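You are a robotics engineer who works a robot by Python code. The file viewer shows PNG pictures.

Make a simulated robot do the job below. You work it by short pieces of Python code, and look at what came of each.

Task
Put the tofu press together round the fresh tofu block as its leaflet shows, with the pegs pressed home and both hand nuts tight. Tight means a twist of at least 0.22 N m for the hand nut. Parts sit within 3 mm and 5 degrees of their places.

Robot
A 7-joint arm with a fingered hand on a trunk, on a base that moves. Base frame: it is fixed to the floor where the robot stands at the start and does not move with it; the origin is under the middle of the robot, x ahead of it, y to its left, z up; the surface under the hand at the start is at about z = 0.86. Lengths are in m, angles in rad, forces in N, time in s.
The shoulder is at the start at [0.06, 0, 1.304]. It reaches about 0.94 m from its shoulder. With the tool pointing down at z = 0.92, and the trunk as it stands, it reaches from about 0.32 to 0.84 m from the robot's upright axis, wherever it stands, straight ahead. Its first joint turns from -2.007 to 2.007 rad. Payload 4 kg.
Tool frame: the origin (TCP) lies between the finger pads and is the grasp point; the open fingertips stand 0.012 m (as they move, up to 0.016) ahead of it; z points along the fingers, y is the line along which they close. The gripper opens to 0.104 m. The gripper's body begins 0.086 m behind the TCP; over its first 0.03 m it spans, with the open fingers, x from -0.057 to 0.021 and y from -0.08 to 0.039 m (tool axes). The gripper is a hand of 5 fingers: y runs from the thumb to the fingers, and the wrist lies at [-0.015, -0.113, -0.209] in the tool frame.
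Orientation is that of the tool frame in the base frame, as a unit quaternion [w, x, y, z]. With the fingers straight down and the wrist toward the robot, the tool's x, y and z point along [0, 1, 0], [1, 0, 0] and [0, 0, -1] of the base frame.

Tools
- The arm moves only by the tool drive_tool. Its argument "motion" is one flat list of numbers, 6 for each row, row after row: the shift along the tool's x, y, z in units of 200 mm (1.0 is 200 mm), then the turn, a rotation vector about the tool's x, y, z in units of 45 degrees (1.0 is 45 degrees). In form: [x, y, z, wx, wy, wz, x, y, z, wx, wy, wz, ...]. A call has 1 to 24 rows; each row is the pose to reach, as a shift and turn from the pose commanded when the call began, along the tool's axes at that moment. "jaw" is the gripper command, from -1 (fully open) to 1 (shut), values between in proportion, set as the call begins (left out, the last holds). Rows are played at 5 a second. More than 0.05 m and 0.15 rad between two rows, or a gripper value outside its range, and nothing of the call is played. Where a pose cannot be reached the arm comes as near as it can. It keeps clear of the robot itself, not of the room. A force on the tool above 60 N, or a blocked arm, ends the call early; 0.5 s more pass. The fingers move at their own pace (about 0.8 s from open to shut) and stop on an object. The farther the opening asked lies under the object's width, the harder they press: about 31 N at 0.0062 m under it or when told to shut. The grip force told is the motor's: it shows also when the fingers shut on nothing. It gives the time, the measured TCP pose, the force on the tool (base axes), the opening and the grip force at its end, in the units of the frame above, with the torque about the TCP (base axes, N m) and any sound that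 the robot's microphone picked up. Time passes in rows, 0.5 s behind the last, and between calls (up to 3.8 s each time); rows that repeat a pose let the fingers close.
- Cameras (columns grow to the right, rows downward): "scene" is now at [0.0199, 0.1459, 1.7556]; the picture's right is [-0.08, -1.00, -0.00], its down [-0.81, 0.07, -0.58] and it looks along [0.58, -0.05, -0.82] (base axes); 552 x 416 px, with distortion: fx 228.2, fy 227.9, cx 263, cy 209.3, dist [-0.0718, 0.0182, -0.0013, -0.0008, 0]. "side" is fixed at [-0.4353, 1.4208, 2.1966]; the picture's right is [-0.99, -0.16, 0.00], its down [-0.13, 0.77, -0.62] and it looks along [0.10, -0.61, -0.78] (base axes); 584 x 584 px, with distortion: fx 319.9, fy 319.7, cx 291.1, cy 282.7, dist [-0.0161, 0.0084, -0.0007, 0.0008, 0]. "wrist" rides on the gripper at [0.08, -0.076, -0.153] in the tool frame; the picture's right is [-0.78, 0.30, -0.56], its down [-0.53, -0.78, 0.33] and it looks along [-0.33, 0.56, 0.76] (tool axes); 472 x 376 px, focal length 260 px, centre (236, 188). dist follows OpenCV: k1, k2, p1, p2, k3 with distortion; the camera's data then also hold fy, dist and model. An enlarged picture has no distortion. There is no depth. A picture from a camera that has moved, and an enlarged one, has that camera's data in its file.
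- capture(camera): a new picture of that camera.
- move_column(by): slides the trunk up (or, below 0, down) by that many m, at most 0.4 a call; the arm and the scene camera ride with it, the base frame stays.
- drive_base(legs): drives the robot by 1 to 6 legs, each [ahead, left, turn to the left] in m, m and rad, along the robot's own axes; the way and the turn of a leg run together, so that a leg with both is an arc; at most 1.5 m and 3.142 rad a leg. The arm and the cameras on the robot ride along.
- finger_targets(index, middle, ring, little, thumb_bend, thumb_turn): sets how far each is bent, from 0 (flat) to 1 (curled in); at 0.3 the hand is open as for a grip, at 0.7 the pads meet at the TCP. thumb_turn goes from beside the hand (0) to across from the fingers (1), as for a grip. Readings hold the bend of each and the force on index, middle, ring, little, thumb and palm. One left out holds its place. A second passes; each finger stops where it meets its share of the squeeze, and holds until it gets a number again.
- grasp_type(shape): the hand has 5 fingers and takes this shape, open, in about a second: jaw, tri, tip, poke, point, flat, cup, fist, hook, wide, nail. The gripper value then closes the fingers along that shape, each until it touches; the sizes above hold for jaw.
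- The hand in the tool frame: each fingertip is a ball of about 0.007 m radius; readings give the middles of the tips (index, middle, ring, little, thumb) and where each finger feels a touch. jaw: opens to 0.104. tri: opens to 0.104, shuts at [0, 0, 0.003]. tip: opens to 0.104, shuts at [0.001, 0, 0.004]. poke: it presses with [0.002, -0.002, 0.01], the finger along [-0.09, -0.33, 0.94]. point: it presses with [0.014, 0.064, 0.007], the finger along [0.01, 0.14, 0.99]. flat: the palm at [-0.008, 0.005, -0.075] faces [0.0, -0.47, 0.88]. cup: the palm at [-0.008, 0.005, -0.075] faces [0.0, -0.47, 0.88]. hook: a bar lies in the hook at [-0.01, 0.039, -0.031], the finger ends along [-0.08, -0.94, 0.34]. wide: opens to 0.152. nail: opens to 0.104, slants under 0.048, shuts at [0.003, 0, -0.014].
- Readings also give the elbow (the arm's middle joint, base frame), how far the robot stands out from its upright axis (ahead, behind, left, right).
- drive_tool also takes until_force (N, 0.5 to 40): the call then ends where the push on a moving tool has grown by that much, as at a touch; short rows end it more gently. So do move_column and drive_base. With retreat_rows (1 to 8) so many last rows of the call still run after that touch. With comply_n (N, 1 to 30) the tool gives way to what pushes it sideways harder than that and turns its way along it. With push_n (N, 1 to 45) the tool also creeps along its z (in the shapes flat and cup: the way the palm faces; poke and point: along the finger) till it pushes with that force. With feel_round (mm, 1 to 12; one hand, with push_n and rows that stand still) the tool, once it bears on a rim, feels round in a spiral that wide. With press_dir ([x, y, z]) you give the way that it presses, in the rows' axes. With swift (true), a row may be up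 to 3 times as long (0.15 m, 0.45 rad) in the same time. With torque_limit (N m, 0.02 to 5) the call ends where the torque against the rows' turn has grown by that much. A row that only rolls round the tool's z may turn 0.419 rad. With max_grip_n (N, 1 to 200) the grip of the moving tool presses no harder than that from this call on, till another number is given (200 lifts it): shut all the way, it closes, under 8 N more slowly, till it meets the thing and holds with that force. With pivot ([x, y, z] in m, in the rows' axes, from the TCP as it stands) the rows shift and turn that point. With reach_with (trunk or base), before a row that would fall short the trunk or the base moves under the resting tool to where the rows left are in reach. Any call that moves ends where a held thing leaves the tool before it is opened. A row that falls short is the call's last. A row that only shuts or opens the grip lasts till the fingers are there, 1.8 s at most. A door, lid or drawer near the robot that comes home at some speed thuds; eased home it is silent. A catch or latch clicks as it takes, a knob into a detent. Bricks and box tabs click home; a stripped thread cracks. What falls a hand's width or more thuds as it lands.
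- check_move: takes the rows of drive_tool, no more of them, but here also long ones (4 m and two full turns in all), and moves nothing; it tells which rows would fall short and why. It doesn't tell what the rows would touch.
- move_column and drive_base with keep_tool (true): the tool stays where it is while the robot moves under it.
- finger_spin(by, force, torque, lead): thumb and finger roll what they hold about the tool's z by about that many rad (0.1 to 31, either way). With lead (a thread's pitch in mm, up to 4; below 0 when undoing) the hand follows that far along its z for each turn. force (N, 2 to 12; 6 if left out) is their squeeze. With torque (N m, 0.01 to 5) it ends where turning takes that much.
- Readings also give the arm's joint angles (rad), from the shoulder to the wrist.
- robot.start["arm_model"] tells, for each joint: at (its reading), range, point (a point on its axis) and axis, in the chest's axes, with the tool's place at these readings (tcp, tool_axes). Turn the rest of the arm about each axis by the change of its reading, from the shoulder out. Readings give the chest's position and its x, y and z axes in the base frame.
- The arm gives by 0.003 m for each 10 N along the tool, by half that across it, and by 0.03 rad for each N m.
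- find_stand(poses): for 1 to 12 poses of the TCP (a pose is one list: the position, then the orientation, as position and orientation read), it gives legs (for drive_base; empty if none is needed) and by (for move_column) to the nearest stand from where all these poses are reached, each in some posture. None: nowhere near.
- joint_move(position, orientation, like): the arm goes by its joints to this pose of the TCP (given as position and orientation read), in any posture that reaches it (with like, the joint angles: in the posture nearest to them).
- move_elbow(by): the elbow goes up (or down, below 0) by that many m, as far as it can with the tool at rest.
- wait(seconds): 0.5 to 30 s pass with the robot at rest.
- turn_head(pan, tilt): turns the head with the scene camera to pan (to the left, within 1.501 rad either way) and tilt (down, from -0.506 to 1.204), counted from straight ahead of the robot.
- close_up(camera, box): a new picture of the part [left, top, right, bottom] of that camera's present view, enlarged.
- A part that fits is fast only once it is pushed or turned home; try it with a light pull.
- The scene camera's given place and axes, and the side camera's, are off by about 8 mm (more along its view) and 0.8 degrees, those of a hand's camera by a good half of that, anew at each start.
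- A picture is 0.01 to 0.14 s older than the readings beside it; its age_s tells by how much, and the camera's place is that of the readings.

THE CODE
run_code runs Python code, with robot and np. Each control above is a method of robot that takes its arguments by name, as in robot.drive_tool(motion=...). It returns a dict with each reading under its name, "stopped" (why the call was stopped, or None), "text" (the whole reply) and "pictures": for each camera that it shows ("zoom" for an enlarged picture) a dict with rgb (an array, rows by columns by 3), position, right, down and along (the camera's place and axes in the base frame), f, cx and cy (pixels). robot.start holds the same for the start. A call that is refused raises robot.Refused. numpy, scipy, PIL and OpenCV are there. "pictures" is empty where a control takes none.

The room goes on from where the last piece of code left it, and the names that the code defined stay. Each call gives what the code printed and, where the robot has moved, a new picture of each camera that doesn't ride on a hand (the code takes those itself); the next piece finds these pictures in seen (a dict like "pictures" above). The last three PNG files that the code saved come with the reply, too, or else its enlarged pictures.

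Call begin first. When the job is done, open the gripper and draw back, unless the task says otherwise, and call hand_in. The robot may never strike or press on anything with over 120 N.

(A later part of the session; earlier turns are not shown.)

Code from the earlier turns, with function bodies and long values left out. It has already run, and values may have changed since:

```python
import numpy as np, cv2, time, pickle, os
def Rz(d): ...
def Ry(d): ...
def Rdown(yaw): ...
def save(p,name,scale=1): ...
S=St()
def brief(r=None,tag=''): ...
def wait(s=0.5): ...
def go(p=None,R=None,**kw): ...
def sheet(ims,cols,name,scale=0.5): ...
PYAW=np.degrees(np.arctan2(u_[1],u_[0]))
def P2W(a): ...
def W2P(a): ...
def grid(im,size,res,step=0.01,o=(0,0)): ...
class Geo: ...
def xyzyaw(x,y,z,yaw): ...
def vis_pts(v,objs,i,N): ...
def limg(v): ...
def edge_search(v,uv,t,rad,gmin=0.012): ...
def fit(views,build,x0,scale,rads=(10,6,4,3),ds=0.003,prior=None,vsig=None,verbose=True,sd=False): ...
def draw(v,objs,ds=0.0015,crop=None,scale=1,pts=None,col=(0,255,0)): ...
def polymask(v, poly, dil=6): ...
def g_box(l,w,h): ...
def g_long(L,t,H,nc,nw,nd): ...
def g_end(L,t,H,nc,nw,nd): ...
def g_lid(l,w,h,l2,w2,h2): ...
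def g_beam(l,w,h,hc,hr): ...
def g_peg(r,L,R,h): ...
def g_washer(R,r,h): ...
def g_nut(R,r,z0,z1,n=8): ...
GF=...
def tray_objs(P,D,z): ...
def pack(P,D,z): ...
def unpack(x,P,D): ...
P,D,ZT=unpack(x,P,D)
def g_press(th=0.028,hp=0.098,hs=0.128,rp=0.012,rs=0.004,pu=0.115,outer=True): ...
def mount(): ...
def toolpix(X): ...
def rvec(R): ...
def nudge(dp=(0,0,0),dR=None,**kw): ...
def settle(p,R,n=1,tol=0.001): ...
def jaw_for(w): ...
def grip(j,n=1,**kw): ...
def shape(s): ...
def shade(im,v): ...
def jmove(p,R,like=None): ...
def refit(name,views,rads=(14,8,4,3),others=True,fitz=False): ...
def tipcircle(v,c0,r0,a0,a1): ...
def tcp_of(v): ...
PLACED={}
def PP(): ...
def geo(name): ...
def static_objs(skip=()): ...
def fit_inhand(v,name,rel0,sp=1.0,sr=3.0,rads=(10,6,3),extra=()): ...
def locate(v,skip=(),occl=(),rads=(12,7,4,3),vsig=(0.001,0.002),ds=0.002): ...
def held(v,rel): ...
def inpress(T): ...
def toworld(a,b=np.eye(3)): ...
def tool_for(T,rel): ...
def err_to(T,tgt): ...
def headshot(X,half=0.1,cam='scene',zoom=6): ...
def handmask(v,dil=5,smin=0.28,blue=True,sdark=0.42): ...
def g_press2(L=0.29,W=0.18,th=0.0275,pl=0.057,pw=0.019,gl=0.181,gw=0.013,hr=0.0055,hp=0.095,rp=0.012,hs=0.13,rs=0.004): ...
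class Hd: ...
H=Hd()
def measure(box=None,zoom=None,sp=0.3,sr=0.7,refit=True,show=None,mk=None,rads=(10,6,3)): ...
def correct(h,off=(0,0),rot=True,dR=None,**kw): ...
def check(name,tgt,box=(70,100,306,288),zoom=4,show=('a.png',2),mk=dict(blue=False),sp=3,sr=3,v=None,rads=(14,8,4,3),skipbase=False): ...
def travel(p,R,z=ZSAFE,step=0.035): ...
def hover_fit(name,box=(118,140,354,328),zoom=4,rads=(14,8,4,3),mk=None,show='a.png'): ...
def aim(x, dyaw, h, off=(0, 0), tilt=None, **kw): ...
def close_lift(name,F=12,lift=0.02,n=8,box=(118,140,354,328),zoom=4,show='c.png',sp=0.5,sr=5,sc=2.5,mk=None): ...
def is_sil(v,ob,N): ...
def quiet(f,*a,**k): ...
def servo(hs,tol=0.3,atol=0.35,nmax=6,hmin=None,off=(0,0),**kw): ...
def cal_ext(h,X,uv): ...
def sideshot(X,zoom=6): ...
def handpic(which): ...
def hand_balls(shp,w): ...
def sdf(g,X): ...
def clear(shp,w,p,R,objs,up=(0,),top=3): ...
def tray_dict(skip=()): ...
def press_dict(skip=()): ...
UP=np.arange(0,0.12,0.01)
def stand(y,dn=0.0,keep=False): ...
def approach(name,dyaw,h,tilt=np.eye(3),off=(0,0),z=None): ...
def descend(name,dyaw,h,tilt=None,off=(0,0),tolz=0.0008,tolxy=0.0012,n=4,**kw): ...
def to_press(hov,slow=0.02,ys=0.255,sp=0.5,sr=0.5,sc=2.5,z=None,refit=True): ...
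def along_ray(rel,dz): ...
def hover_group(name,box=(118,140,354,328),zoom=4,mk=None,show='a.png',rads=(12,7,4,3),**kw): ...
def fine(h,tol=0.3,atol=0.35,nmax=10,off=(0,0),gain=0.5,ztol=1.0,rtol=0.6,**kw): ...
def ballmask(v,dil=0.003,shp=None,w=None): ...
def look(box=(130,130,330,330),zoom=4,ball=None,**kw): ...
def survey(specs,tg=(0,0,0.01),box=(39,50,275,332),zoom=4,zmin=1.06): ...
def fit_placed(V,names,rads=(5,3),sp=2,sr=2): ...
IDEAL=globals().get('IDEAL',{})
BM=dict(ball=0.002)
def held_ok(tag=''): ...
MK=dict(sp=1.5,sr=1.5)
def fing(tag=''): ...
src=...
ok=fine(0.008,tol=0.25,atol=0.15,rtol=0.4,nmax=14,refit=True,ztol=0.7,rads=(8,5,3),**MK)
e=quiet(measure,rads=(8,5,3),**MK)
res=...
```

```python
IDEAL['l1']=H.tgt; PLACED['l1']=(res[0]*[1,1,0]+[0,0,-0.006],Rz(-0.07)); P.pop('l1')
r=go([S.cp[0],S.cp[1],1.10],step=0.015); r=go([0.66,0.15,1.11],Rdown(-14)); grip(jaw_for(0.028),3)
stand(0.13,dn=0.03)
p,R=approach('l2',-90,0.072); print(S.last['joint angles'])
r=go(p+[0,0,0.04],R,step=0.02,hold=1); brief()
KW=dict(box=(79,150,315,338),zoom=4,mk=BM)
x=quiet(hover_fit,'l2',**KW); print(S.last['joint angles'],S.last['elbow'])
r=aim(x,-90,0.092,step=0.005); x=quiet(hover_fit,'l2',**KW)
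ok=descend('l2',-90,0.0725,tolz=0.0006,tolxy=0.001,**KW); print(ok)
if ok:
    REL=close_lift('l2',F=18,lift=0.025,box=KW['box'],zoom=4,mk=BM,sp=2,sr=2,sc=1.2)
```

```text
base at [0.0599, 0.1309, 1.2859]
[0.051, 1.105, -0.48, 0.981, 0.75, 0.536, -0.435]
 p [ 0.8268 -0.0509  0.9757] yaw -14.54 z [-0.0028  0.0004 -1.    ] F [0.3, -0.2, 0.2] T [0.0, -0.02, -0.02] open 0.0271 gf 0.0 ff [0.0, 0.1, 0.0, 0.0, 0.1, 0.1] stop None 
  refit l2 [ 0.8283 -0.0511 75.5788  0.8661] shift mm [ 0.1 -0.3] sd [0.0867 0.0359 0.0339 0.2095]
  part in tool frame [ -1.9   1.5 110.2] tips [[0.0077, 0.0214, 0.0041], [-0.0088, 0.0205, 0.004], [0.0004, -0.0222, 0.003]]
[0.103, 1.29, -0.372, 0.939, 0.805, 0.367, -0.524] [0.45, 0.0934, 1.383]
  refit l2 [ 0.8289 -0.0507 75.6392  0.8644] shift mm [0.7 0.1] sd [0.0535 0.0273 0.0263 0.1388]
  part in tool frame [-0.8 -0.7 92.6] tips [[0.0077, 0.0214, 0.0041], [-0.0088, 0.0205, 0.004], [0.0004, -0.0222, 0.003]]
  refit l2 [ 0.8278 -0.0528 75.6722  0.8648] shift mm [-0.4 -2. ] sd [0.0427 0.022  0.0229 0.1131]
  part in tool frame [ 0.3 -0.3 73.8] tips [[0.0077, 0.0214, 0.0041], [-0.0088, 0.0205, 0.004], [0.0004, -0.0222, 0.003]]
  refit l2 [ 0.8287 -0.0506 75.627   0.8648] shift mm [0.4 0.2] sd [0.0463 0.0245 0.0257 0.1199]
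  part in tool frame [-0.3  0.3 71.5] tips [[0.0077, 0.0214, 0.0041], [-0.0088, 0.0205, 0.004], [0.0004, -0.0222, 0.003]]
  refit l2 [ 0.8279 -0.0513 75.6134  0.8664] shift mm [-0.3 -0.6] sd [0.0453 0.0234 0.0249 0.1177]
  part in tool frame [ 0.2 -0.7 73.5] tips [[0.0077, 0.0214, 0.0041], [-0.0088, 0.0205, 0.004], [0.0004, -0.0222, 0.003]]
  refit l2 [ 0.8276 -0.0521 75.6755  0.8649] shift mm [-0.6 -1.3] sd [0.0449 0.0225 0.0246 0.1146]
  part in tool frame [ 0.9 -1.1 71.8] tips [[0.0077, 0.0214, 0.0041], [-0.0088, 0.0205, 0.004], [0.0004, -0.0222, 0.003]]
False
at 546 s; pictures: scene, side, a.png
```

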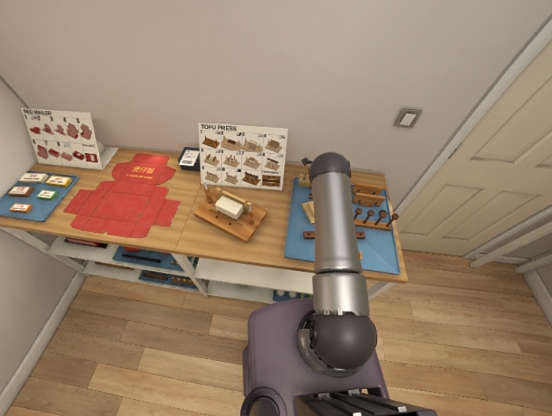

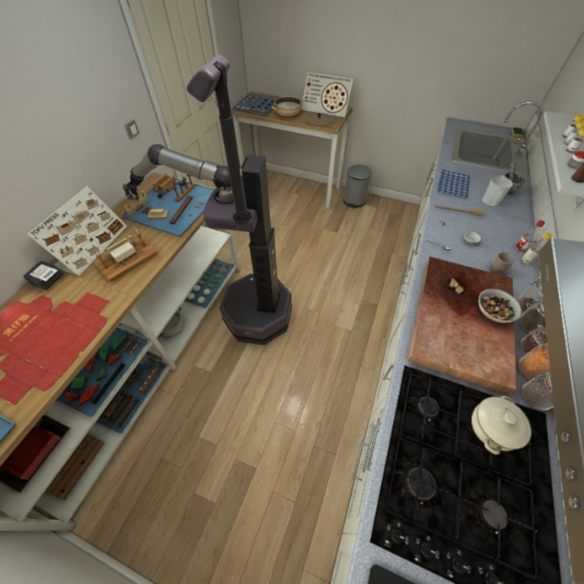

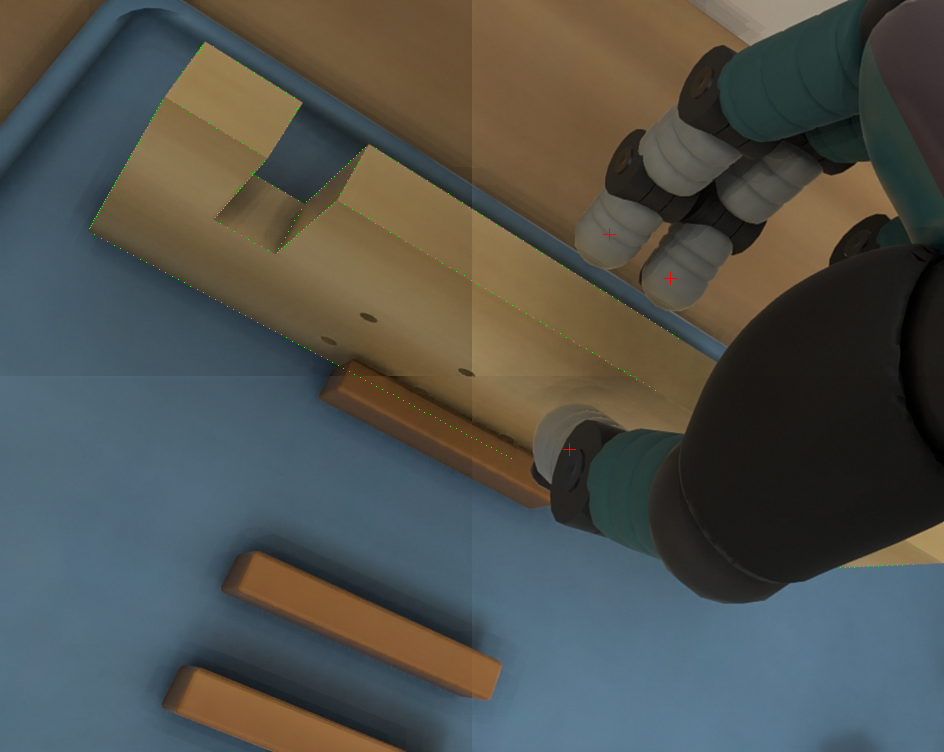

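```python
REL=close_lift('l2',F=18,lift=0.025,box=KW['box'],zoom=4,mk=BM,sp=2,sr=2,sc=1.0)
held_ok(); assert abs(REL[0][2]-0.072)<0.003
r=go([S.cp[0]-0.02,S.cp[1],1.13],step=0.015); held_ok()
r=go([0.66,0.12,1.13],Rdown(-25),step=0.02); held_ok()
H.tgt=(np.array([0,0.0395,-0.006]),np.eye(3)); H.box=(60,130,296,318); H.zoom=4; H.mk=BM
e=to_press(0.085,slow=0.03,z=1.13,sp=2,sr=2,sc=1.2)
```

```text
p [ 0.8269 -0.0541  0.9386] yaw -14.38 z [ 0.0068 -0.0023 -1.    ] F [0.13, -0.04, 0.17] T [-0.04, -0.03, -0.01] open 0.0054 gf 18.0 ff [10.1, 8.3, 0.1, 0.1, 17.9, 0.0] stop None 
[[0.0092, 0.0084, 0.0044], [-0.0102, 0.009, 0.0038], [-0.0247, -0.0049, -0.0652], [-0.0369, -0.0056, -0.0704], [-0.0001, -0.0123, 0.0028]]
  fit: n 318 median px 0.40 in 1px 0.72
  refit l2 [ 0.828  -0.0495 76.2576  0.8664] shift mm [0.4 2.6] sd [0.0594 0.0334 0.0358 0.1768]
  part in tool frame [ 1.  -2.2 71.9] tips [[0.0092, 0.0084, 0.0044], [-0.0102, 0.009, 0.0038], [-0.0001, -0.0123, 0.0028]]
 p [ 0.8276 -0.0509  0.9637] yaw -14.38 z [-0.0028  0.0004 -1.    ] F [-0.16, -0.11, -1.03] T [0.0, -0.02, -0.01] open 0.0047 gf 18.2 ff [10.1, 7.6, 0.0, 0.0, 17.7, 0.1] stop None 
  fit: n 557 median px 0.05 in 1px 0.96
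  in hand change mm [-0.71 -0.78  0.28] deg [-0.69  0.49 -1.07] sd [0.03 0.03 0.13 0.03 0.03 0.02]
(array([ 0.    , -0.0027,  0.0716]), array([[ 0.9999,  0.0078,  0.0141],
       [ 0.0076, -0.9999,  0.0124],
       [ 0.0142, -0.0122, -0.9998]]))
 p [ 0.8276 -0.0509  0.9637] yaw -14.38 z [-0.0028  0.0004 -1.    ] F [-0.16, -0.11, -1.03] T [0.0, -0.02, -0.01] open 0.0047 gf 18.2 ff [10.1, 7.6, 0.0, 0.0, 17.7, 0.1] stop None 
 p [ 0.8083 -0.0525  1.1294] yaw -14.38 z [-0.0028  0.0004 -1.    ] F [-0.1, -0.3, -0.3] T [-0.01, 0.0, 0.02] open 0.0047 gf 18.3 ff [10.0, 8.2, 0.0, 0.0, 18.2, 0.0] stop None 
 p [0.6606 0.1215 1.1288] yaw -25.00 z [-0.0023 -0.0038 -1.    ] F [0.7, 0.1, -1.3] T [0.02, -0.01, -0.01] open 0.0029 gf 17.7 ff [10.5, 6.4, 0.0, 0.0, 17.0, 0.0] stop None 
[0.6586 0.4013 1.0416] -33.734758144203255 [ 0.0181  0.0048 -0.9998]
  base at [0.0605, 0.2539, 1.2855]
 p [0.6599 0.4007 1.1318] yaw -33.70 z [ 0.0152  0.0013 -0.9999] F [0.2, 0.7, -2.0] T [0.01, 0.02, 0.02] open 0.0047 gf 17.8 ff [10.0, 8.2, 0.0, 0.1, 18.0, 0.1] stop None 
[-1.18, 1.037, -1.194, 1.639, 0.682, 0.606, 0.56]
 p [0.6568 0.399  1.0415] yaw -33.70 z [ 0.0152  0.0013 -0.9999] F [-0.1, 0.2, -1.7] T [0.02, -0.01, 0.02] open 0.0046 gf 17.7 ff [9.9, 7.7, 0.0, 0.0, 17.7, 0.0] stop None 
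[-1.114, 1.157, -1.035, 1.656, 0.757, 0.433, 0.579]
  in hand change mm [ 0.28  1.04 -0.3 ] deg [ 0.54 -0.58  4.04] sd [0.11 0.08 0.29 0.13 0.18 0.25]
  PART err mm [ 0.18  0.87 84.61] deg [-0.25 -0.43  4.11] | tcp [0.6579 0.4013 1.0415] cmd [0.6576 0.4    1.0422]
at 568 s; pictures: scene, side, c.png, a.png
```

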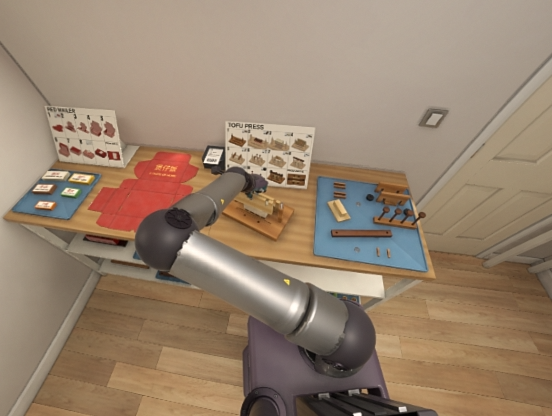

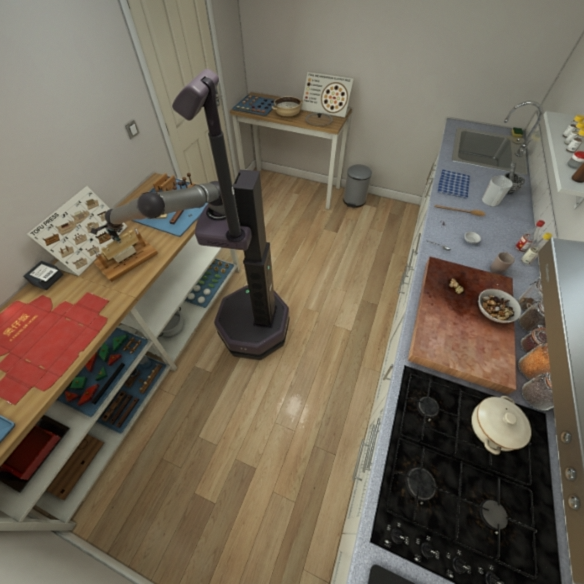

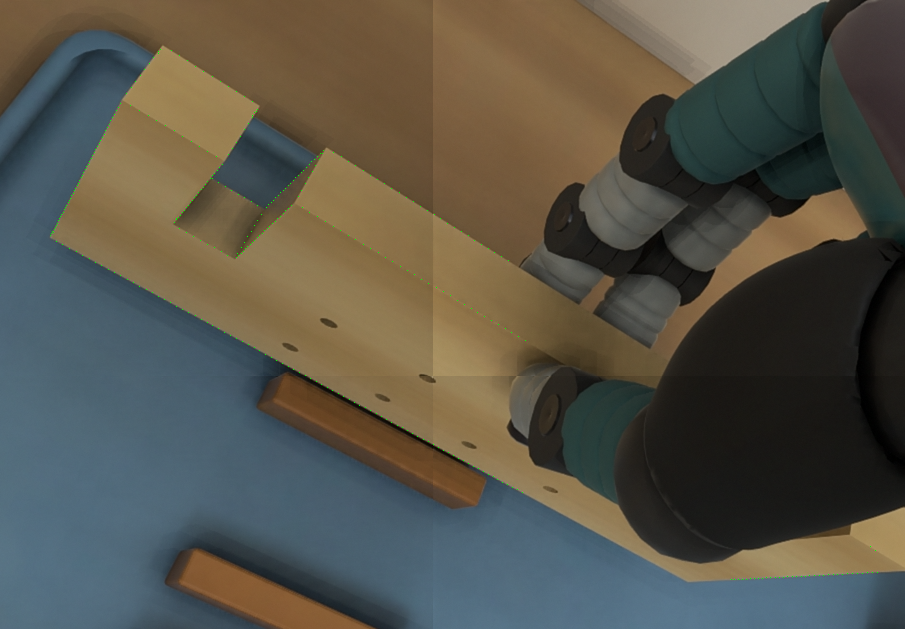

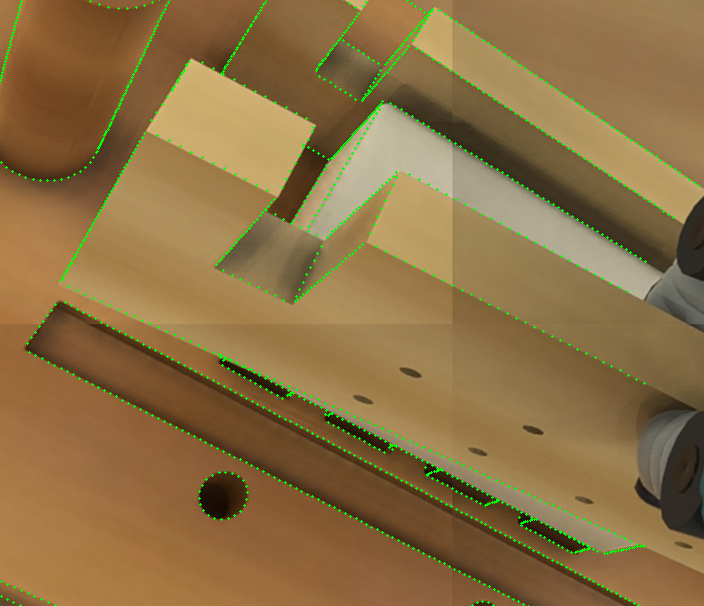

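```python
H.box=(79,140,315,328)
e=quiet(measure,**MK)
correct(0.072,off=(0,0.002),step=0.004); e=quiet(measure,**MK)
correct(0.066,off=(0,0.002),step=0.004); e=quiet(measure,**MK)
assert abs(e[1][2])<1.2 and e[0][1]>0
correct(0.035,off=(0,0.002),step=0.004,until_force=2); brief(); e=quiet(measure,**MK)
correct(0.014,off=(0,0.001),step=0.004,until_force=2); brief(); e=quiet(measure,**MK)
correct(0.010); e=quiet(measure,**MK)
ok=fine(0.008,tol=0.25,atol=0.15,rtol=0.4,nmax=14,refit=True,ztol=0.7,rads=(8,5,3),**MK); print(ok)
if ok:
    r=nudge([0,0,-0.005],step=0.0007,until_force=2.5); brief(); fing()
    e=quiet(measure,show=('a.png',1.3),rads=(8,5,3),**MK)
```

```text
in hand change mm [-0.07  0.17  0.16] deg [0.14 0.04 0.25] sd [0.06 0.05 0.18 0.04 0.04 0.04]
  PART err mm [ 0.34  1.04 84.83] deg [-0.13 -0.51  4.35] | tcp [0.6579 0.4014 1.0416] cmd [0.6576 0.4    1.0422]
  in hand change mm [0.02 0.   0.02] deg [-0.   -0.02 -0.02] sd [0.06 0.05 0.19 0.04 0.04 0.03]
  PART err mm [ 0.05  1.75 70.77] deg [-0.03 -0.35 -0.08] | tcp [0.6572 0.4015 1.0275] cmd [0.6569 0.4006 1.0294]
  in hand change mm [-0.01  0.03  0.03] deg [ 0.02  0.   -0.02] sd [0.06 0.05 0.2  0.04 0.04 0.03]
  PART err mm [-0.32  2.42 66.38] deg [ 0.04  0.37 -0.07] | tcp [0.6571 0.4023 1.0231] cmd [0.6569 0.401  1.0246]
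 p [0.6559 0.3997 0.992 ] yaw -38.05 z [ 0.0107 -0.0037 -0.9999] F [-0.4, 0.2, -1.2] T [0.01, -0.01, 0.0] open 0.0046 gf 18.4 ff [10.0, 7.7, 0.0, 0.0, 17.6, 0.1] stop None 
  in hand change mm [-0.19 -0.24 -0.13] deg [-0.11  0.26 -0.61] sd [0.05 0.04 0.18 0.04 0.03 0.03]
  PART err mm [ 0.14  3.01 35.61] deg [ 0.09  0.   -0.67] | tcp [0.6565 0.4027 0.9924] cmd [0.6572 0.4007 0.9932]
 p [0.6569 0.4    0.9718] yaw -37.54 z [ 0.0134 -0.0045 -0.9999] F [-0.2, -0.2, -1.2] T [0.0, 0.0, -0.02] open 0.0046 gf 17.9 ff [9.9, 7.6, 0.0, 0.1, 17.5, 0.0] stop None 
  in hand change mm [0.   0.02 0.02] deg [ 0.01 -0.01 -0.01] sd [0.05 0.04 0.19 0.04 0.03 0.03]
  PART err mm [ 0.46  1.11 13.63] deg [ 0.1   0.08 -0.21] | tcp [0.6583 0.4019 0.9704] cmd [0.6587 0.3995 0.9716]
  in hand change mm [ 0.02  0.   -0.02] deg [ 0.01 -0.01  0.  ] sd [0.05 0.04 0.18 0.04 0.03 0.03]
  PART err mm [ 0.35 -0.02 10.47] deg [0.11 0.12 0.27] | tcp [0.6593 0.4013 0.9673] cmd [0.6592 0.3985 0.968 ]
  in hand change mm [ 0.   -0.02 -0.01] deg [-0.01 -0.   -0.  ] sd [0.05 0.04 0.18 0.04 0.03 0.03]
  PART err mm [-0.65  0.13  8.29] deg [0.13 0.06 0.27] | tcp [0.6586 0.4004 0.9651] cmd [0.6591 0.3984 0.9659]
  in hand change mm [ 0.02  0.04 -0.  ] deg [ 0.04 -0.02  0.  ] sd [0.05 0.04 0.18 0.04 0.03 0.03]
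  PART err mm [ 0.32 -0.01  7.82] deg [0.15 0.02 0.31] | tcp [0.6592 0.4011 0.9647] cmd [0.6593 0.3986 0.9659]
  in hand change mm [-0.05 -0.02  0.  ] deg [-0.02  0.04 -0.  ] sd [0.05 0.04 0.18 0.04 0.03 0.03]
  PART err mm [ 0.29 -0.05  7.49] deg [-0.23  0.01 -0.09] | tcp [0.6588 0.4013 0.9643] cmd [0.6592 0.3985 0.9659]
  in hand change mm [0.01 0.   0.02] deg [ 0.   -0.01  0.  ] sd [0.05 0.04 0.18 0.04 0.03 0.03]
  PART err mm [-0.65 -0.37  8.3 ] deg [-0.28 -0.09 -0.22] | tcp [0.6584 0.4003 0.9651] cmd [0.6591 0.3984 0.9659]
  in hand change mm [ 0.06 -0.02 -0.19] deg [ 0.02  0.01 -0.01] sd [0.05 0.04 0.19 0.04 0.03 0.03]
  PART err mm [-1.5  -0.06  7.83] deg [ 0.14  0.26 -0.21] | tcp [0.6583 0.3999 0.9648] cmd [0.6593 0.3986 0.9659]
  in hand change mm [-0.07 -0.01  0.16] deg [-0.04  0.01 -0.01] sd [0.05 0.04 0.18 0.04 0.03 0.03]
  PART err mm [-0.79  0.36  7.6 ] deg [ 0.11 -0.06  0.08] | tcp [0.6582 0.4003 0.9644] cmd [0.6596 0.3991 0.9659]
  in hand change mm [-0.42  0.08  0.01] deg [-0.05  0.37  0.53] sd [0.06 0.04 0.2  0.04 0.04 0.03]
  PART err mm [-0.28  0.13  7.72] deg [0.33 0.24 0.62] | tcp [0.659  0.4007 0.9646] cmd [0.66   0.3993 0.9659]
  in hand change mm [-0.55 -0.48 -0.06] deg [-0.22  0.37 -0.14] sd [0.05 0.04 0.19 0.04 0.03 0.03]
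  PART err mm [0.06 0.83 7.78] deg [0.47 0.65 0.07] | tcp [0.6592 0.4018 0.9647] cmd [0.6599 0.3996 0.9659]
  in hand change mm [-0.08 -0.04  0.  ] deg [-0.03  0.05 -0.02] sd [0.06 0.04 0.19 0.04 0.03 0.03]
  PART err mm [0.06 0.54 7.7 ] deg [ 0.38  0.23 -0.03] | tcp [0.659  0.4013 0.9646] cmd [0.6596 0.3991 0.9659]
  in hand change mm [-0.04  0.01  0.01] deg [0.01 0.03 0.  ] sd [0.06 0.04 0.19 0.04 0.04 0.03]
  PART err mm [-0.53 -0.7   8.04] deg [-0.09  0.04 -0.05] | tcp [0.6591 0.4003 0.9649] cmd [0.6596 0.3991 0.9659]
  in hand change mm [ 0.01  0.01 -0.04] deg [0.01 0.   0.  ] sd [0.06 0.04 0.18 0.04 0.03 0.03]
  PART err mm [ 0.24 -0.1   7.86] deg [ 0.01  0.06 -0.08] | tcp [0.6591 0.4012 0.9648] cmd [0.6595 0.3995 0.9659]
True
 p [0.6579 0.3986 0.9592] yaw -37.80 z [ 0.0295 -0.0011 -0.9996] F [0.6, -0.1, -1.0] T [-0.02, 0.01, 0.0] open 0.0039 gf 17.9 ff [9.4, 7.9, 0.1, 0.1, 17.4, 0.0] stop None 
 t 584.5 open 0.0039 gf 17.9 [9.4, 7.9, 0.1, 0.1, 17.4, 0.0] [8.8 6.7 3.4] [-9.8  9.2  4.1] [  0.7 -12.4   2.7]
  in hand change mm [ 0.09 -0.08 -0.05] deg [-0.08 -0.02 -0.1 ] sd [0.12 0.08 0.2  0.07 0.1  0.05]
  PART err mm [0.24 0.25 3.69] deg [-0.08  0.06 -0.18] | tcp [0.6587 0.4014 0.9607] cmd [0.6595 0.3995 0.9609]
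at 585 s; pictures: scene, side, a.png
```

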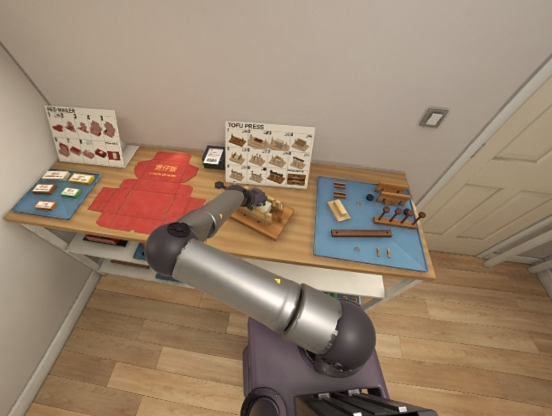

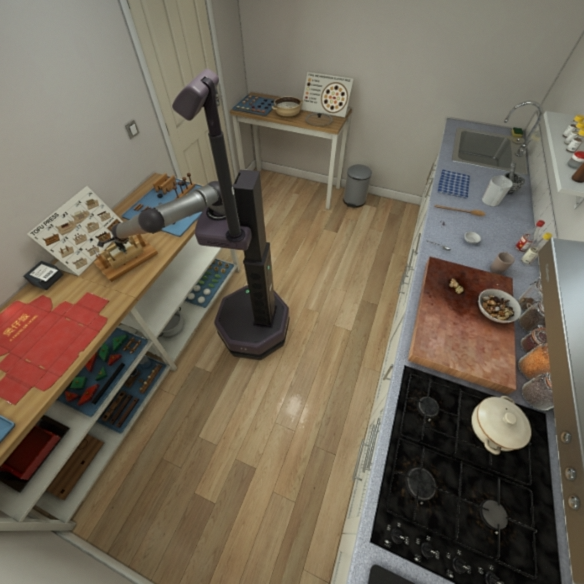

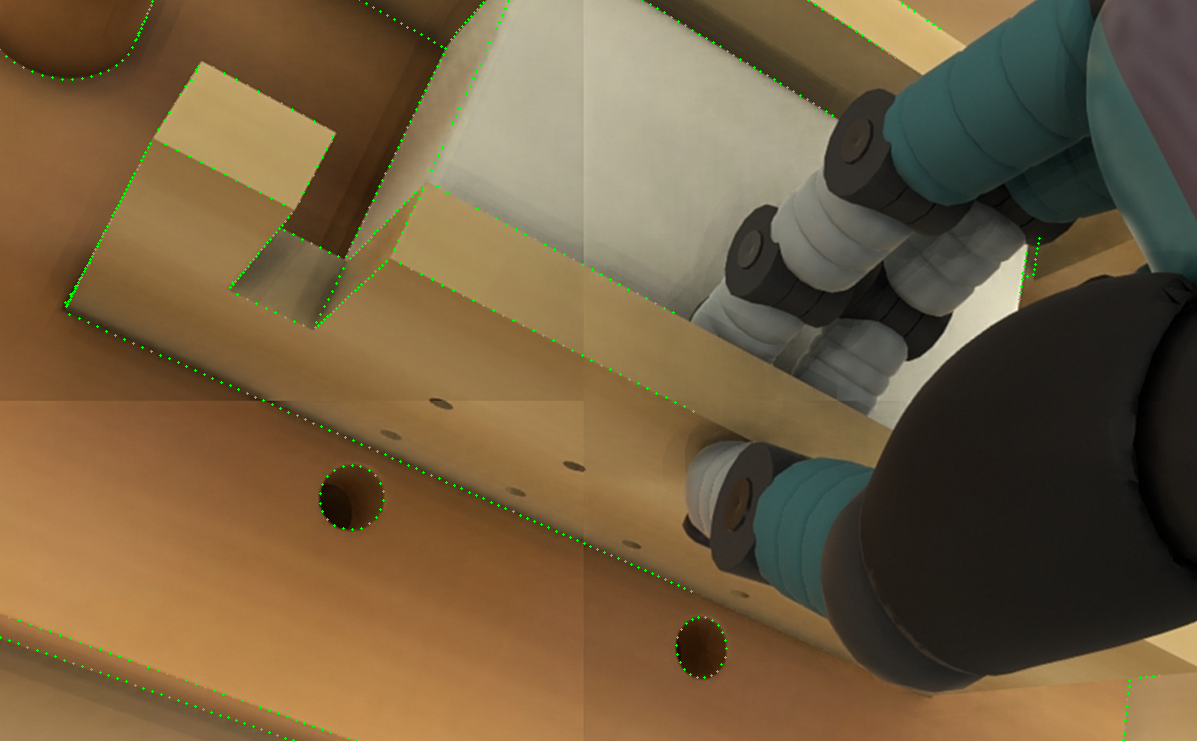

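```python
r=nudge([0,0,-0.0008],step=0.0005,until_force=2,hold=1); brief()
r=grip(jaw_for(0.022),6); brief()
r=nudge([0,0,0.03],step=0.004,hold=1,until_force=3); brief()
res=quiet(check,'l2',H.tgt,box=(60,130,296,318),mk=BM,rads=(8,5,3),sp=2,sr=2,show=('c.png',1.0))
IDEAL['l2']=H.tgt; PLACED['l2']=res; P.pop('l2')
r=go([S.cp[0],S.cp[1],1.08],step=0.015)
V=survey([(-35,0,0,0.36),(10,-5,-15,0.38),(50,0,0,0.36)],tg=(0,0,0.04))
V,out=fit_placed(V,['tofu','l1','l2'])
sheet([draw(v,static_objs()) for v in V],3,'a.png',0.6)
```

```text
p [0.6587 0.3986 0.9595] yaw -37.80 z [ 0.0295 -0.0011 -0.9996] F [0.5, 0.2, -1.2] T [0.01, -0.01, 0.01] open 0.004 gf 18.0 ff [10.1, 8.1, 0.0, 0.0, 18.2, 0.1] stop None 
 p [0.6587 0.3985 0.9598] yaw -37.80 z [ 0.0295 -0.0011 -0.9996] F [0.21, 0.15, -0.25] T [0.0, -0.02, 0.03] open 0.0208 gf 0.1 ff [0.0, 0.0, 0.1, 0.0, 0.1, 0.0] stop None 
 p [0.6583 0.4003 0.9892] yaw -37.80 z [ 0.0295 -0.0011 -0.9996] F [-0.6, 0.3, -0.7] T [-0.02, 0.01, -0.02] open 0.0208 gf 0.1 ff [0.1, 0.1, 0.0, 0.1, 0.0, 0.0] stop None 
  CHECK l2 mm [ 0.46 -0.06  0.4 ] deg [-0.01 -0.   -0.24] sd [0.12 0.08 0.22 0.06 0.08 0.04]
  tofu mm [0.54 0.78 0.92] deg [-0.07  0.3   0.56] sd [0.05 0.04 0.06 0.08 0.07 0.03]
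  l1 mm [0.52 0.16 0.19] deg [ 0.06  0.01 -0.11] sd [0.06 0.04 0.04 0.04 0.05 0.02]
  l2 mm [ 0.47 -0.04  0.34] deg [ 0.02  0.   -0.25] sd [0.04 0.03 0.04 0.03 0.04 0.01]
at 598 s; pictures: scene, side, c.png, a.png
```

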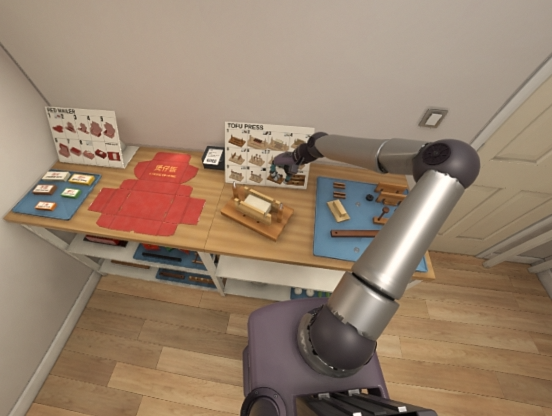

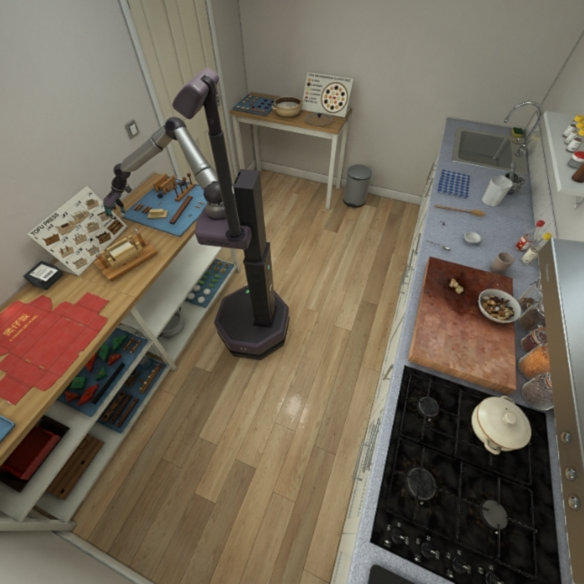

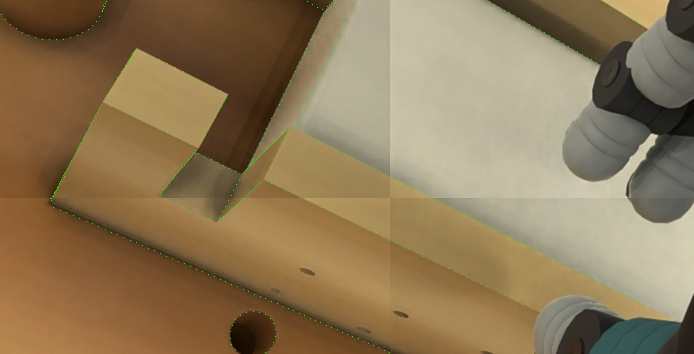

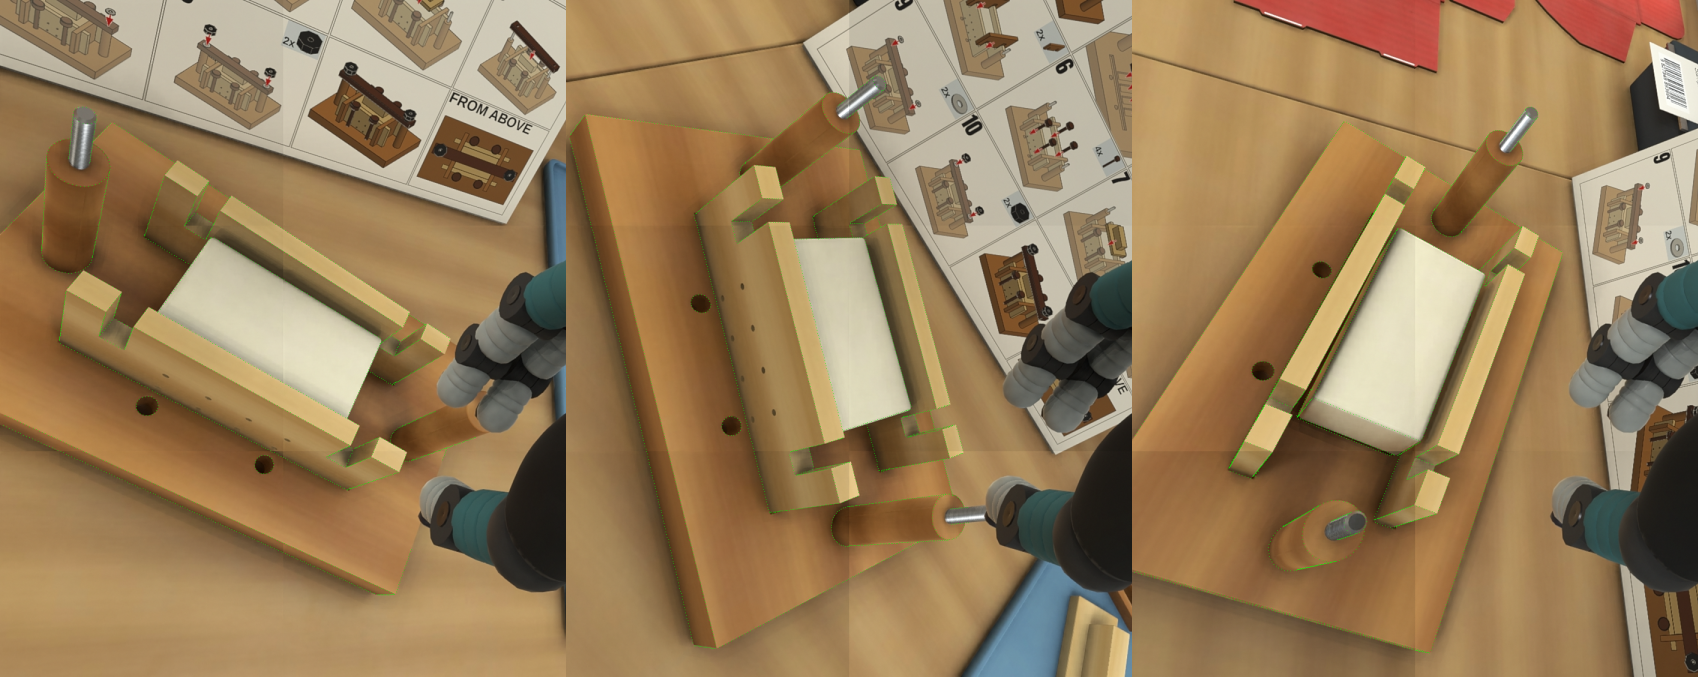

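```python
for n in ('l1','l2'): PLACED[n]=(out[n][0]*[1,1,0]+[0,0,-0.0058],Rz(np.degrees(rvec(out[n][1]))[2]))
PLACED['tofu']=(out['tofu'][0],Rz(180.6))
for u in(-0.065,0.066):
    for dv in(-0.016,-0.012,0,0.012,0.016):
        print(u,dv,[clear('tri',w,toworld([u,dv,0.0665+h])[0],Rdown(PYAW),press_dict(('base','s1','s2','s3','s4','tofu')),UP,top=2) for w,h in((0.02,0.004),(0.02,0.012))])
for n in('e1','e2'):
    for dx in(-0.014,0,0.014):
        R=Rdown(P[n][2]-90); print(n,dx,clear('tri',0.026,np.array([*P[n][:2],ZT+0.066])+R@[dx,0,0],R,tray_dict((n,)),UP))
```

```text
-0.065 -0.016 [[(0.8, 'l1', 'middle'), (1.8, 'posts', 'thumb')], [(2.3, 'l1', 'middle'), (3.7, 'posts', 'thumb')]]
-0.065 -0.012 [[(-0.3, 'posts', 'thumb'), (4.8, 'l1', 'middle')], [(1.6, 'posts', 'thumb'), (6.0, 'l1', 'middle')]]
-0.065 0 [[(-2.9, 'posts', 'thumb'), (16.7, 'l1', 'middle')], [(-1.5, 'posts', 'thumb'), (17.6, 'l1', 'middle')]]
-0.065 0.012 [[(0.8, 'posts', 'thumb'), (5.6, 'l2', 'index')], [(2.4, 'posts', 'thumb'), (6.8, 'l2', 'index')]]
-0.065 0.016 [[(1.6, 'l2', 'index'), (3.2, 'posts', 'thumb')], [(3.1, 'l2', 'index'), (4.6, 'posts', 'thumb')]]
0.066 -0.016 [[(-0.9, 'posts', 'index'), (1.0, 'l1', 'middle')], [(1.5, 'posts', 'index'), (2.5, 'l1', 'middle')]]
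0.066 -0.012 [[(-1.9, 'posts', 'index'), (5.0, 'l1', 'middle')], [(0.7, 'posts', 'index'), (6.2, 'l1', 'middle')]]
0.066 0 [[(-7.5, 'posts', 'middle'), (16.9, 'l2', 'index')], [(-4.7, 'posts', 'middle'), (17.9, 'l1', 'middle')]]
0.066 0.012 [[(-9.3, 'posts', 'middle'), (5.0, 'l2', 'index')], [(-7.0, 'posts', 'middle'), (6.3, 'l2', 'index')]]
0.066 0.016 [[(-8.8, 'posts', 'middle'), (1.1, 'l2', 'index')], [(-5.7, 'posts', 'middle'), (2.6, 'l2', 'index')]]
e1 -0.014 [(16.0, 'e2', 'middle'), (57.6, 'n2', 'thumb'), (65.3, 'p3', 'thumb')]
e1 0 [(16.0, 'e2', 'middle'), (66.1, 'p2', 'thumb'), (68.3, 'n2', 'thumb')]
e1 0.014 [(16.0, 'e2', 'middle'), (63.9, 'p2', 'thumb'), (68.2, 'n1', 'index')]
e2 -0.014 [(19.6, 'e1', 'thumb'), (95.9, 'n2', 'thumb'), (104.2, 'n1', 'thumb')]
e2 0 [(19.6, 'e1', 'thumb'), (92.1, 'n1', 'thumb'), (103.6, 'n2', 'thumb')]
e2 0.014 [(19.6, 'e1', 'thumb'), (80.6, 'n1', 'thumb'), (111.9, 'n2', 'thumb')]
at 598 s; pictures: none, as the robot has not moved
```

```python
for u,dv,ty in [(-0.065,0.012,-8),(-0.065,0.012,-12),(-0.065,-0.012,12),(0.066,-0.012,10),(0.066,-0.013,15),(0.066,-0.012,20)]:
    print(u,dv,ty,[clear('tri',w,toworld([u,dv,0.0655+h])[0],Rdown(PYAW)@Ry(ty),press_dict(('base','s1','s2','s3','s4')),UP,top=3) for w,h in((0.019,0.004),(0.019,0.008))])
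for n,dx,ty in(('e1',-0.012,15),('e2',0.012,-10),('e1',0.012,-10),('e2',-0.012,15)):
    R=Rdown(P[n][2]-90); print(n,dx,clear('tri',0.026,np.array([*P[n][:2],ZT+0.065])+R@[dx,0,0],R@Ry(ty),tray_dict((n,)),UP))
```

```text
-0.065 0.012 -8 [[(3.0, 'posts', 'thumb'), (4.1, 'tofu', 'index'), (4.8, 'l2', 'index')], [(3.1, 'posts', 'thumb'), (5.8, 'l2', 'index'), (8.1, 'tofu', 'index')]]
-0.065 0.012 -12 [[(3.6, 'tofu', 'index'), (4.1, 'posts', 'thumb'), (4.2, 'l2', 'index')], [(4.1, 'posts', 'thumb'), (5.7, 'l2', 'index'), (7.6, 'tofu', 'index')]]
-0.065 -0.012 12 [[(2.9, 'posts', 'thumb'), (3.5, 'tofu', 'middle'), (3.7, 'l1', 'middle')], [(3.1, 'posts', 'thumb'), (4.8, 'l1', 'middle'), (7.5, 'tofu', 'middle')]]
0.066 -0.012 10 [[(-0.4, 'posts', 'index'), (4.4, 'tofu', 'thumb'), (5.2, 'l1', 'middle')], [(1.1, 'posts', 'index'), (5.3, 'l1', 'middle'), (8.4, 'tofu', 'thumb')]]
0.066 -0.013 15 [[(1.1, 'posts', 'index'), (4.1, 'l1', 'middle'), (4.5, 'tofu', 'thumb')], [(2.1, 'posts', 'index'), (4.4, 'l1', 'middle'), (8.5, 'tofu', 'thumb')]]
0.066 -0.012 20 [[(1.9, 'posts', 'index'), (4.8, 'tofu', 'thumb'), (4.9, 'l1', 'middle')], [(2.5, 'posts', 'index'), (5.5, 'l1', 'middle'), (8.8, 'tofu', 'thumb')]]
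e1 -0.012 [(14.1, 'e2', 'middle'), (59.6, 'n2', 'thumb'), (63.6, 'p3', 'thumb')]
e2 0.012 [(19.1, 'e1', 'thumb'), (82.2, 'n1', 'thumb'), (109.8, 'n2', 'thumb')]
e1 0.012 [(16.1, 'e2', 'middle'), (63.3, 'p2', 'thumb'), (69.2, 'n1', 'index')]
e2 -0.012 [(19.1, 'e1', 'thumb'), (94.9, 'n2', 'thumb'), (101.3, 'n1', 'thumb')]
at 598 s; pictures: none, as the robot has not moved
```

```python
r=go([0.58,0.15,1.11],Rdown(0)); grip(jaw_for(0.028),3)
stand(0.0,dn=0.02)
tilt=Ry(-8); off=(0.012,0)
p,R=approach('e1',-90,0.065,tilt,off); print(S.last['joint angles'])
r=go(p+[0,0,0.045],R,step=0.02,hold=1); brief()
KW=dict(box=(79,150,315,338),zoom=4,mk=BM)
x=quiet(hover_fit,'e1',**KW); print(S.last['joint angles'],S.last['elbow'])
r=aim(x,-90,0.086,step=0.005,tilt=tilt,off=off); x=quiet(hover_fit,'e1',**KW)
ok=descend('e1',-90,0.065,tilt=tilt,off=off,tolz=0.001,tolxy=0.001,**KW); print(ok)
if ok:
    REL=close_lift('e1',F=18,lift=0.025,box=KW['box'],zoom=4,mk=BM,sp=2,sr=2,sc=1.2)
```

```text
base at [0.0173, -0.0028, 1.2871]
[0.403, 0.913, 0.007, 1.267, -0.087, 0.293, -0.122]
 p [ 0.7053 -0.2661  0.9759] yaw -14.35 z [-0.0384 -0.1359 -0.99  ] F [0.0, 0.4, 0.0] T [-0.01, 0.01, 0.02] open 0.0255 gf 0.0 ff [0.0, 0.1, 0.0, 0.0, 0.0, 0.0] stop None 
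  refit e1 [ 0.7037 -0.2792 75.5148  0.8623] shift mm [ 0.4 -2.4] sd [0.0881 0.1117 0.0488 0.2777]
  part in tool frame [  2.1   1.3 114.9] tips [[0.0094, 0.021, 0.0041], [-0.0078, 0.0207, 0.0035], [-0.0003, -0.0218, 0.0026]]
[0.391, 1.136, -0.017, 1.215, -0.087, 0.131, -0.106] [0.3717, -0.1236, 1.4334]
  refit e1 [ 0.7049 -0.2778 75.5613  0.862 ] shift mm [ 1.7 -1. ] sd [0.1118 0.1185 0.0615 0.26  ]
  part in tool frame [-1.3 -0.1 87. ] tips [[0.0094, 0.021, 0.0041], [-0.0078, 0.0207, 0.0035], [-0.0003, -0.0218, 0.0026]]
  refit e1 [ 0.705  -0.2789 75.6953  0.8617] shift mm [ 1.8 -2.1] sd [0.1057 0.1003 0.0731 0.2071]
  part in tool frame [-1.8  0.  64.8] tips [[0.0094, 0.021, 0.0041], [-0.0078, 0.0207, 0.0035], [-0.0003, -0.0218, 0.0026]]
  refit e1 [ 0.7046 -0.279  75.6828  0.8621] shift mm [ 1.3 -2.2] sd [0.1102 0.1177 0.0739 0.227 ]
  part in tool frame [-3.5 -0.1 66.2] tips [[0.0094, 0.021, 0.0041], [-0.0078, 0.0207, 0.0035], [-0.0003, -0.0218, 0.0026]]
True
 p [ 0.7074 -0.2688  0.9283] yaw -14.75 z [-0.0377 -0.1374 -0.9898] F [0.27, -0.03, 0.03] T [0.02, 0.0, 0.05] open 0.005 gf 17.7 ff [8.0, 9.0, 0.0, 0.1, 16.8, 0.1] stop None 
[[0.0082, 0.0089, 0.0038], [-0.0078, 0.0093, 0.0041], [-0.025, -0.005, -0.0644], [-0.037, -0.005, -0.0708], [-0.0002, -0.0117, 0.0034]]
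  fit: n 224 median px 0.95 in 1px 0.55
  refit e1 [ 0.7041 -0.2773 77.2102  0.8675] shift mm [-0.4  1.6] sd [0.1359 0.1405 0.1579 0.3073]
  part in tool frame [-2.9 -1.1 60.6] tips [[0.0082, 0.0089, 0.0038], [-0.0078, 0.0093, 0.0041], [-0.0002, -0.0117, 0.0034]]
 p [ 0.7074 -0.2659  0.9535] yaw -14.75 z [-0.0377 -0.1374 -0.9898] F [0.01, 0.01, -0.81] T [0.01, -0.01, 0.02] open 0.0053 gf 18.3 ff [8.1, 8.8, 0.0, 0.0, 17.0, 0.1] stop None 
  fit: n 428 median px 0.22 in 1px 0.80
  in hand change mm [-0.11 -0.73 -6.  ] deg [ 1.56  1.72 -1.11] sd [0.11 0.14 0.41 0.09 0.09 0.06]
(array([-0.0028, -0.001 ,  0.0666]), array([[ 0.9869, -0.018 , -0.1602],
       [-0.0127, -0.9993,  0.0342],
       [-0.1607, -0.0317, -0.9865]]))
at 620 s; pictures: scene, side, a.png, c.png
```

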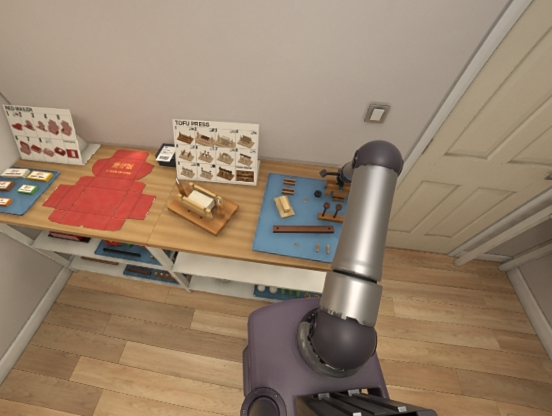

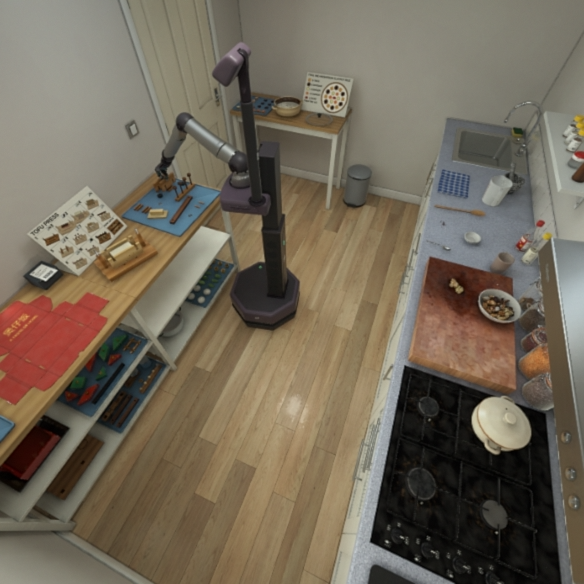

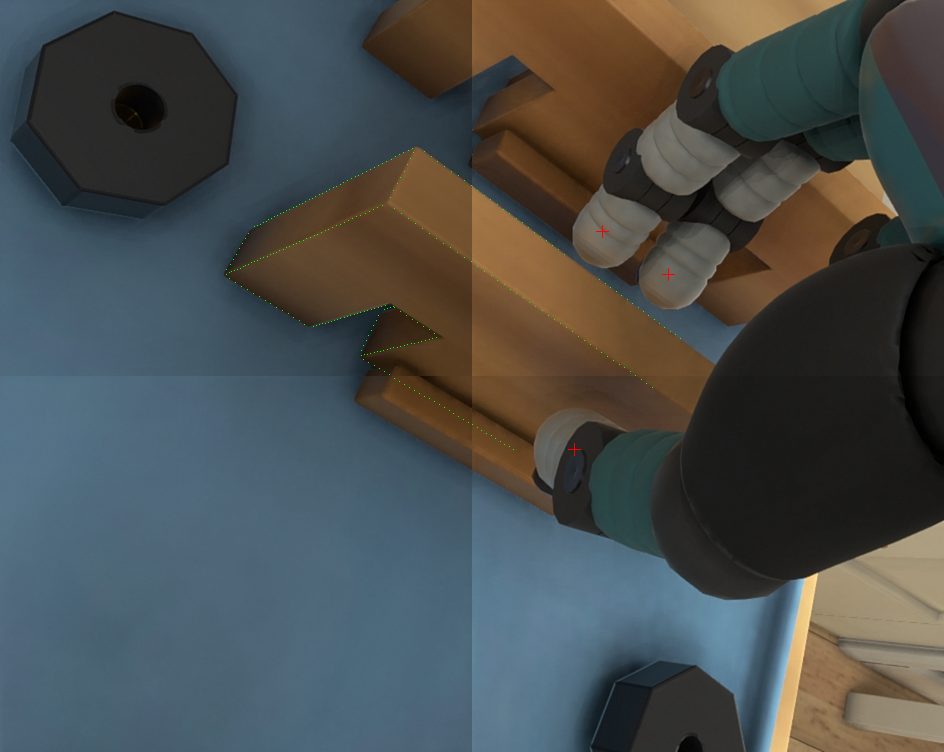

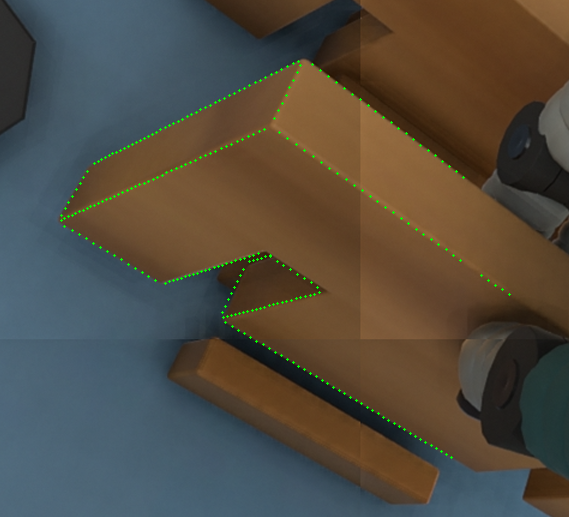

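```python
vh=H.v; relh=H.rel
def g_end(L,t,H_,nc,nw,nd,z0=0.0):
    g=Geo(); a,b=nc-nw/2,nc+nw/2
    g.extrude([(-L/2,H_),(L/2,H_),(L/2,z0),(b,z0),(b,nd),(a,nd),(a,z0),(-a,z0),(-a,nd),(-b,nd),(-b,z0),(-L/2,z0)],-t/2,t/2)
    g.add_box((0,0,(H_+nd)/2),(L,t,H_-nd),False).add_box((0,0,(H_+z0)/2),(2*a,t,H_-z0),False)
    for s in(1,-1): g.add_box((s*(b+L/2)/2,0,(H_+z0)/2),(L/2-b,t,H_-z0),False)
    return g
GF['end']=g_end
for dims in ([0.1354,0.0118,0.0691,0.0395,0.0133,0.0355],[0.136,0.012,0.070,0.0395,0.013,0.035]):
    D['end']=np.array(dims); print(fit_inhand(vh,'e1',relh,sp=5,sr=3)[0])
D['end']=np.array([0.1354,0.0118,0.0691,0.0395,0.0133,0.0355]); H.rel=fit_inhand(vh,'e1',relh,sp=5,sr=3)
im=draw(vh,[(geo('e1'),held(vh,H.rel))],scale=3); save(im[350:1200,600:1750],'a.png'); save(cv2.resize(vh['rgb'],None,fx=3,fy=3,interpolation=cv2.INTER_CUBIC)[350:1200,600:1750],'b.png')
```

```text
fit: n 418 median px 0.13 in 1px 0.84
  in hand change mm [-1.    1.36  3.6 ] deg [-0.14 -0.09 -0.04] sd [0.08 0.12 0.32 0.07 0.08 0.06]
[-0.0022 -0.0023  0.0629]
  fit: n 426 median px 0.18 in 1px 0.78
  in hand change mm [ 0.1  -0.11 -0.4 ] deg [0.06 0.08 0.02] sd [0.11 0.13 0.4  0.09 0.09 0.06]
[-0.0028 -0.0009  0.067 ]
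  fit: n 418 median px 0.13 in 1px 0.84
  in hand change mm [-1.    1.36  3.6 ] deg [-0.14 -0.09 -0.04] sd [0.08 0.12 0.32 0.07 0.08 0.06]
at 620 s; pictures: a.png, b.png
```

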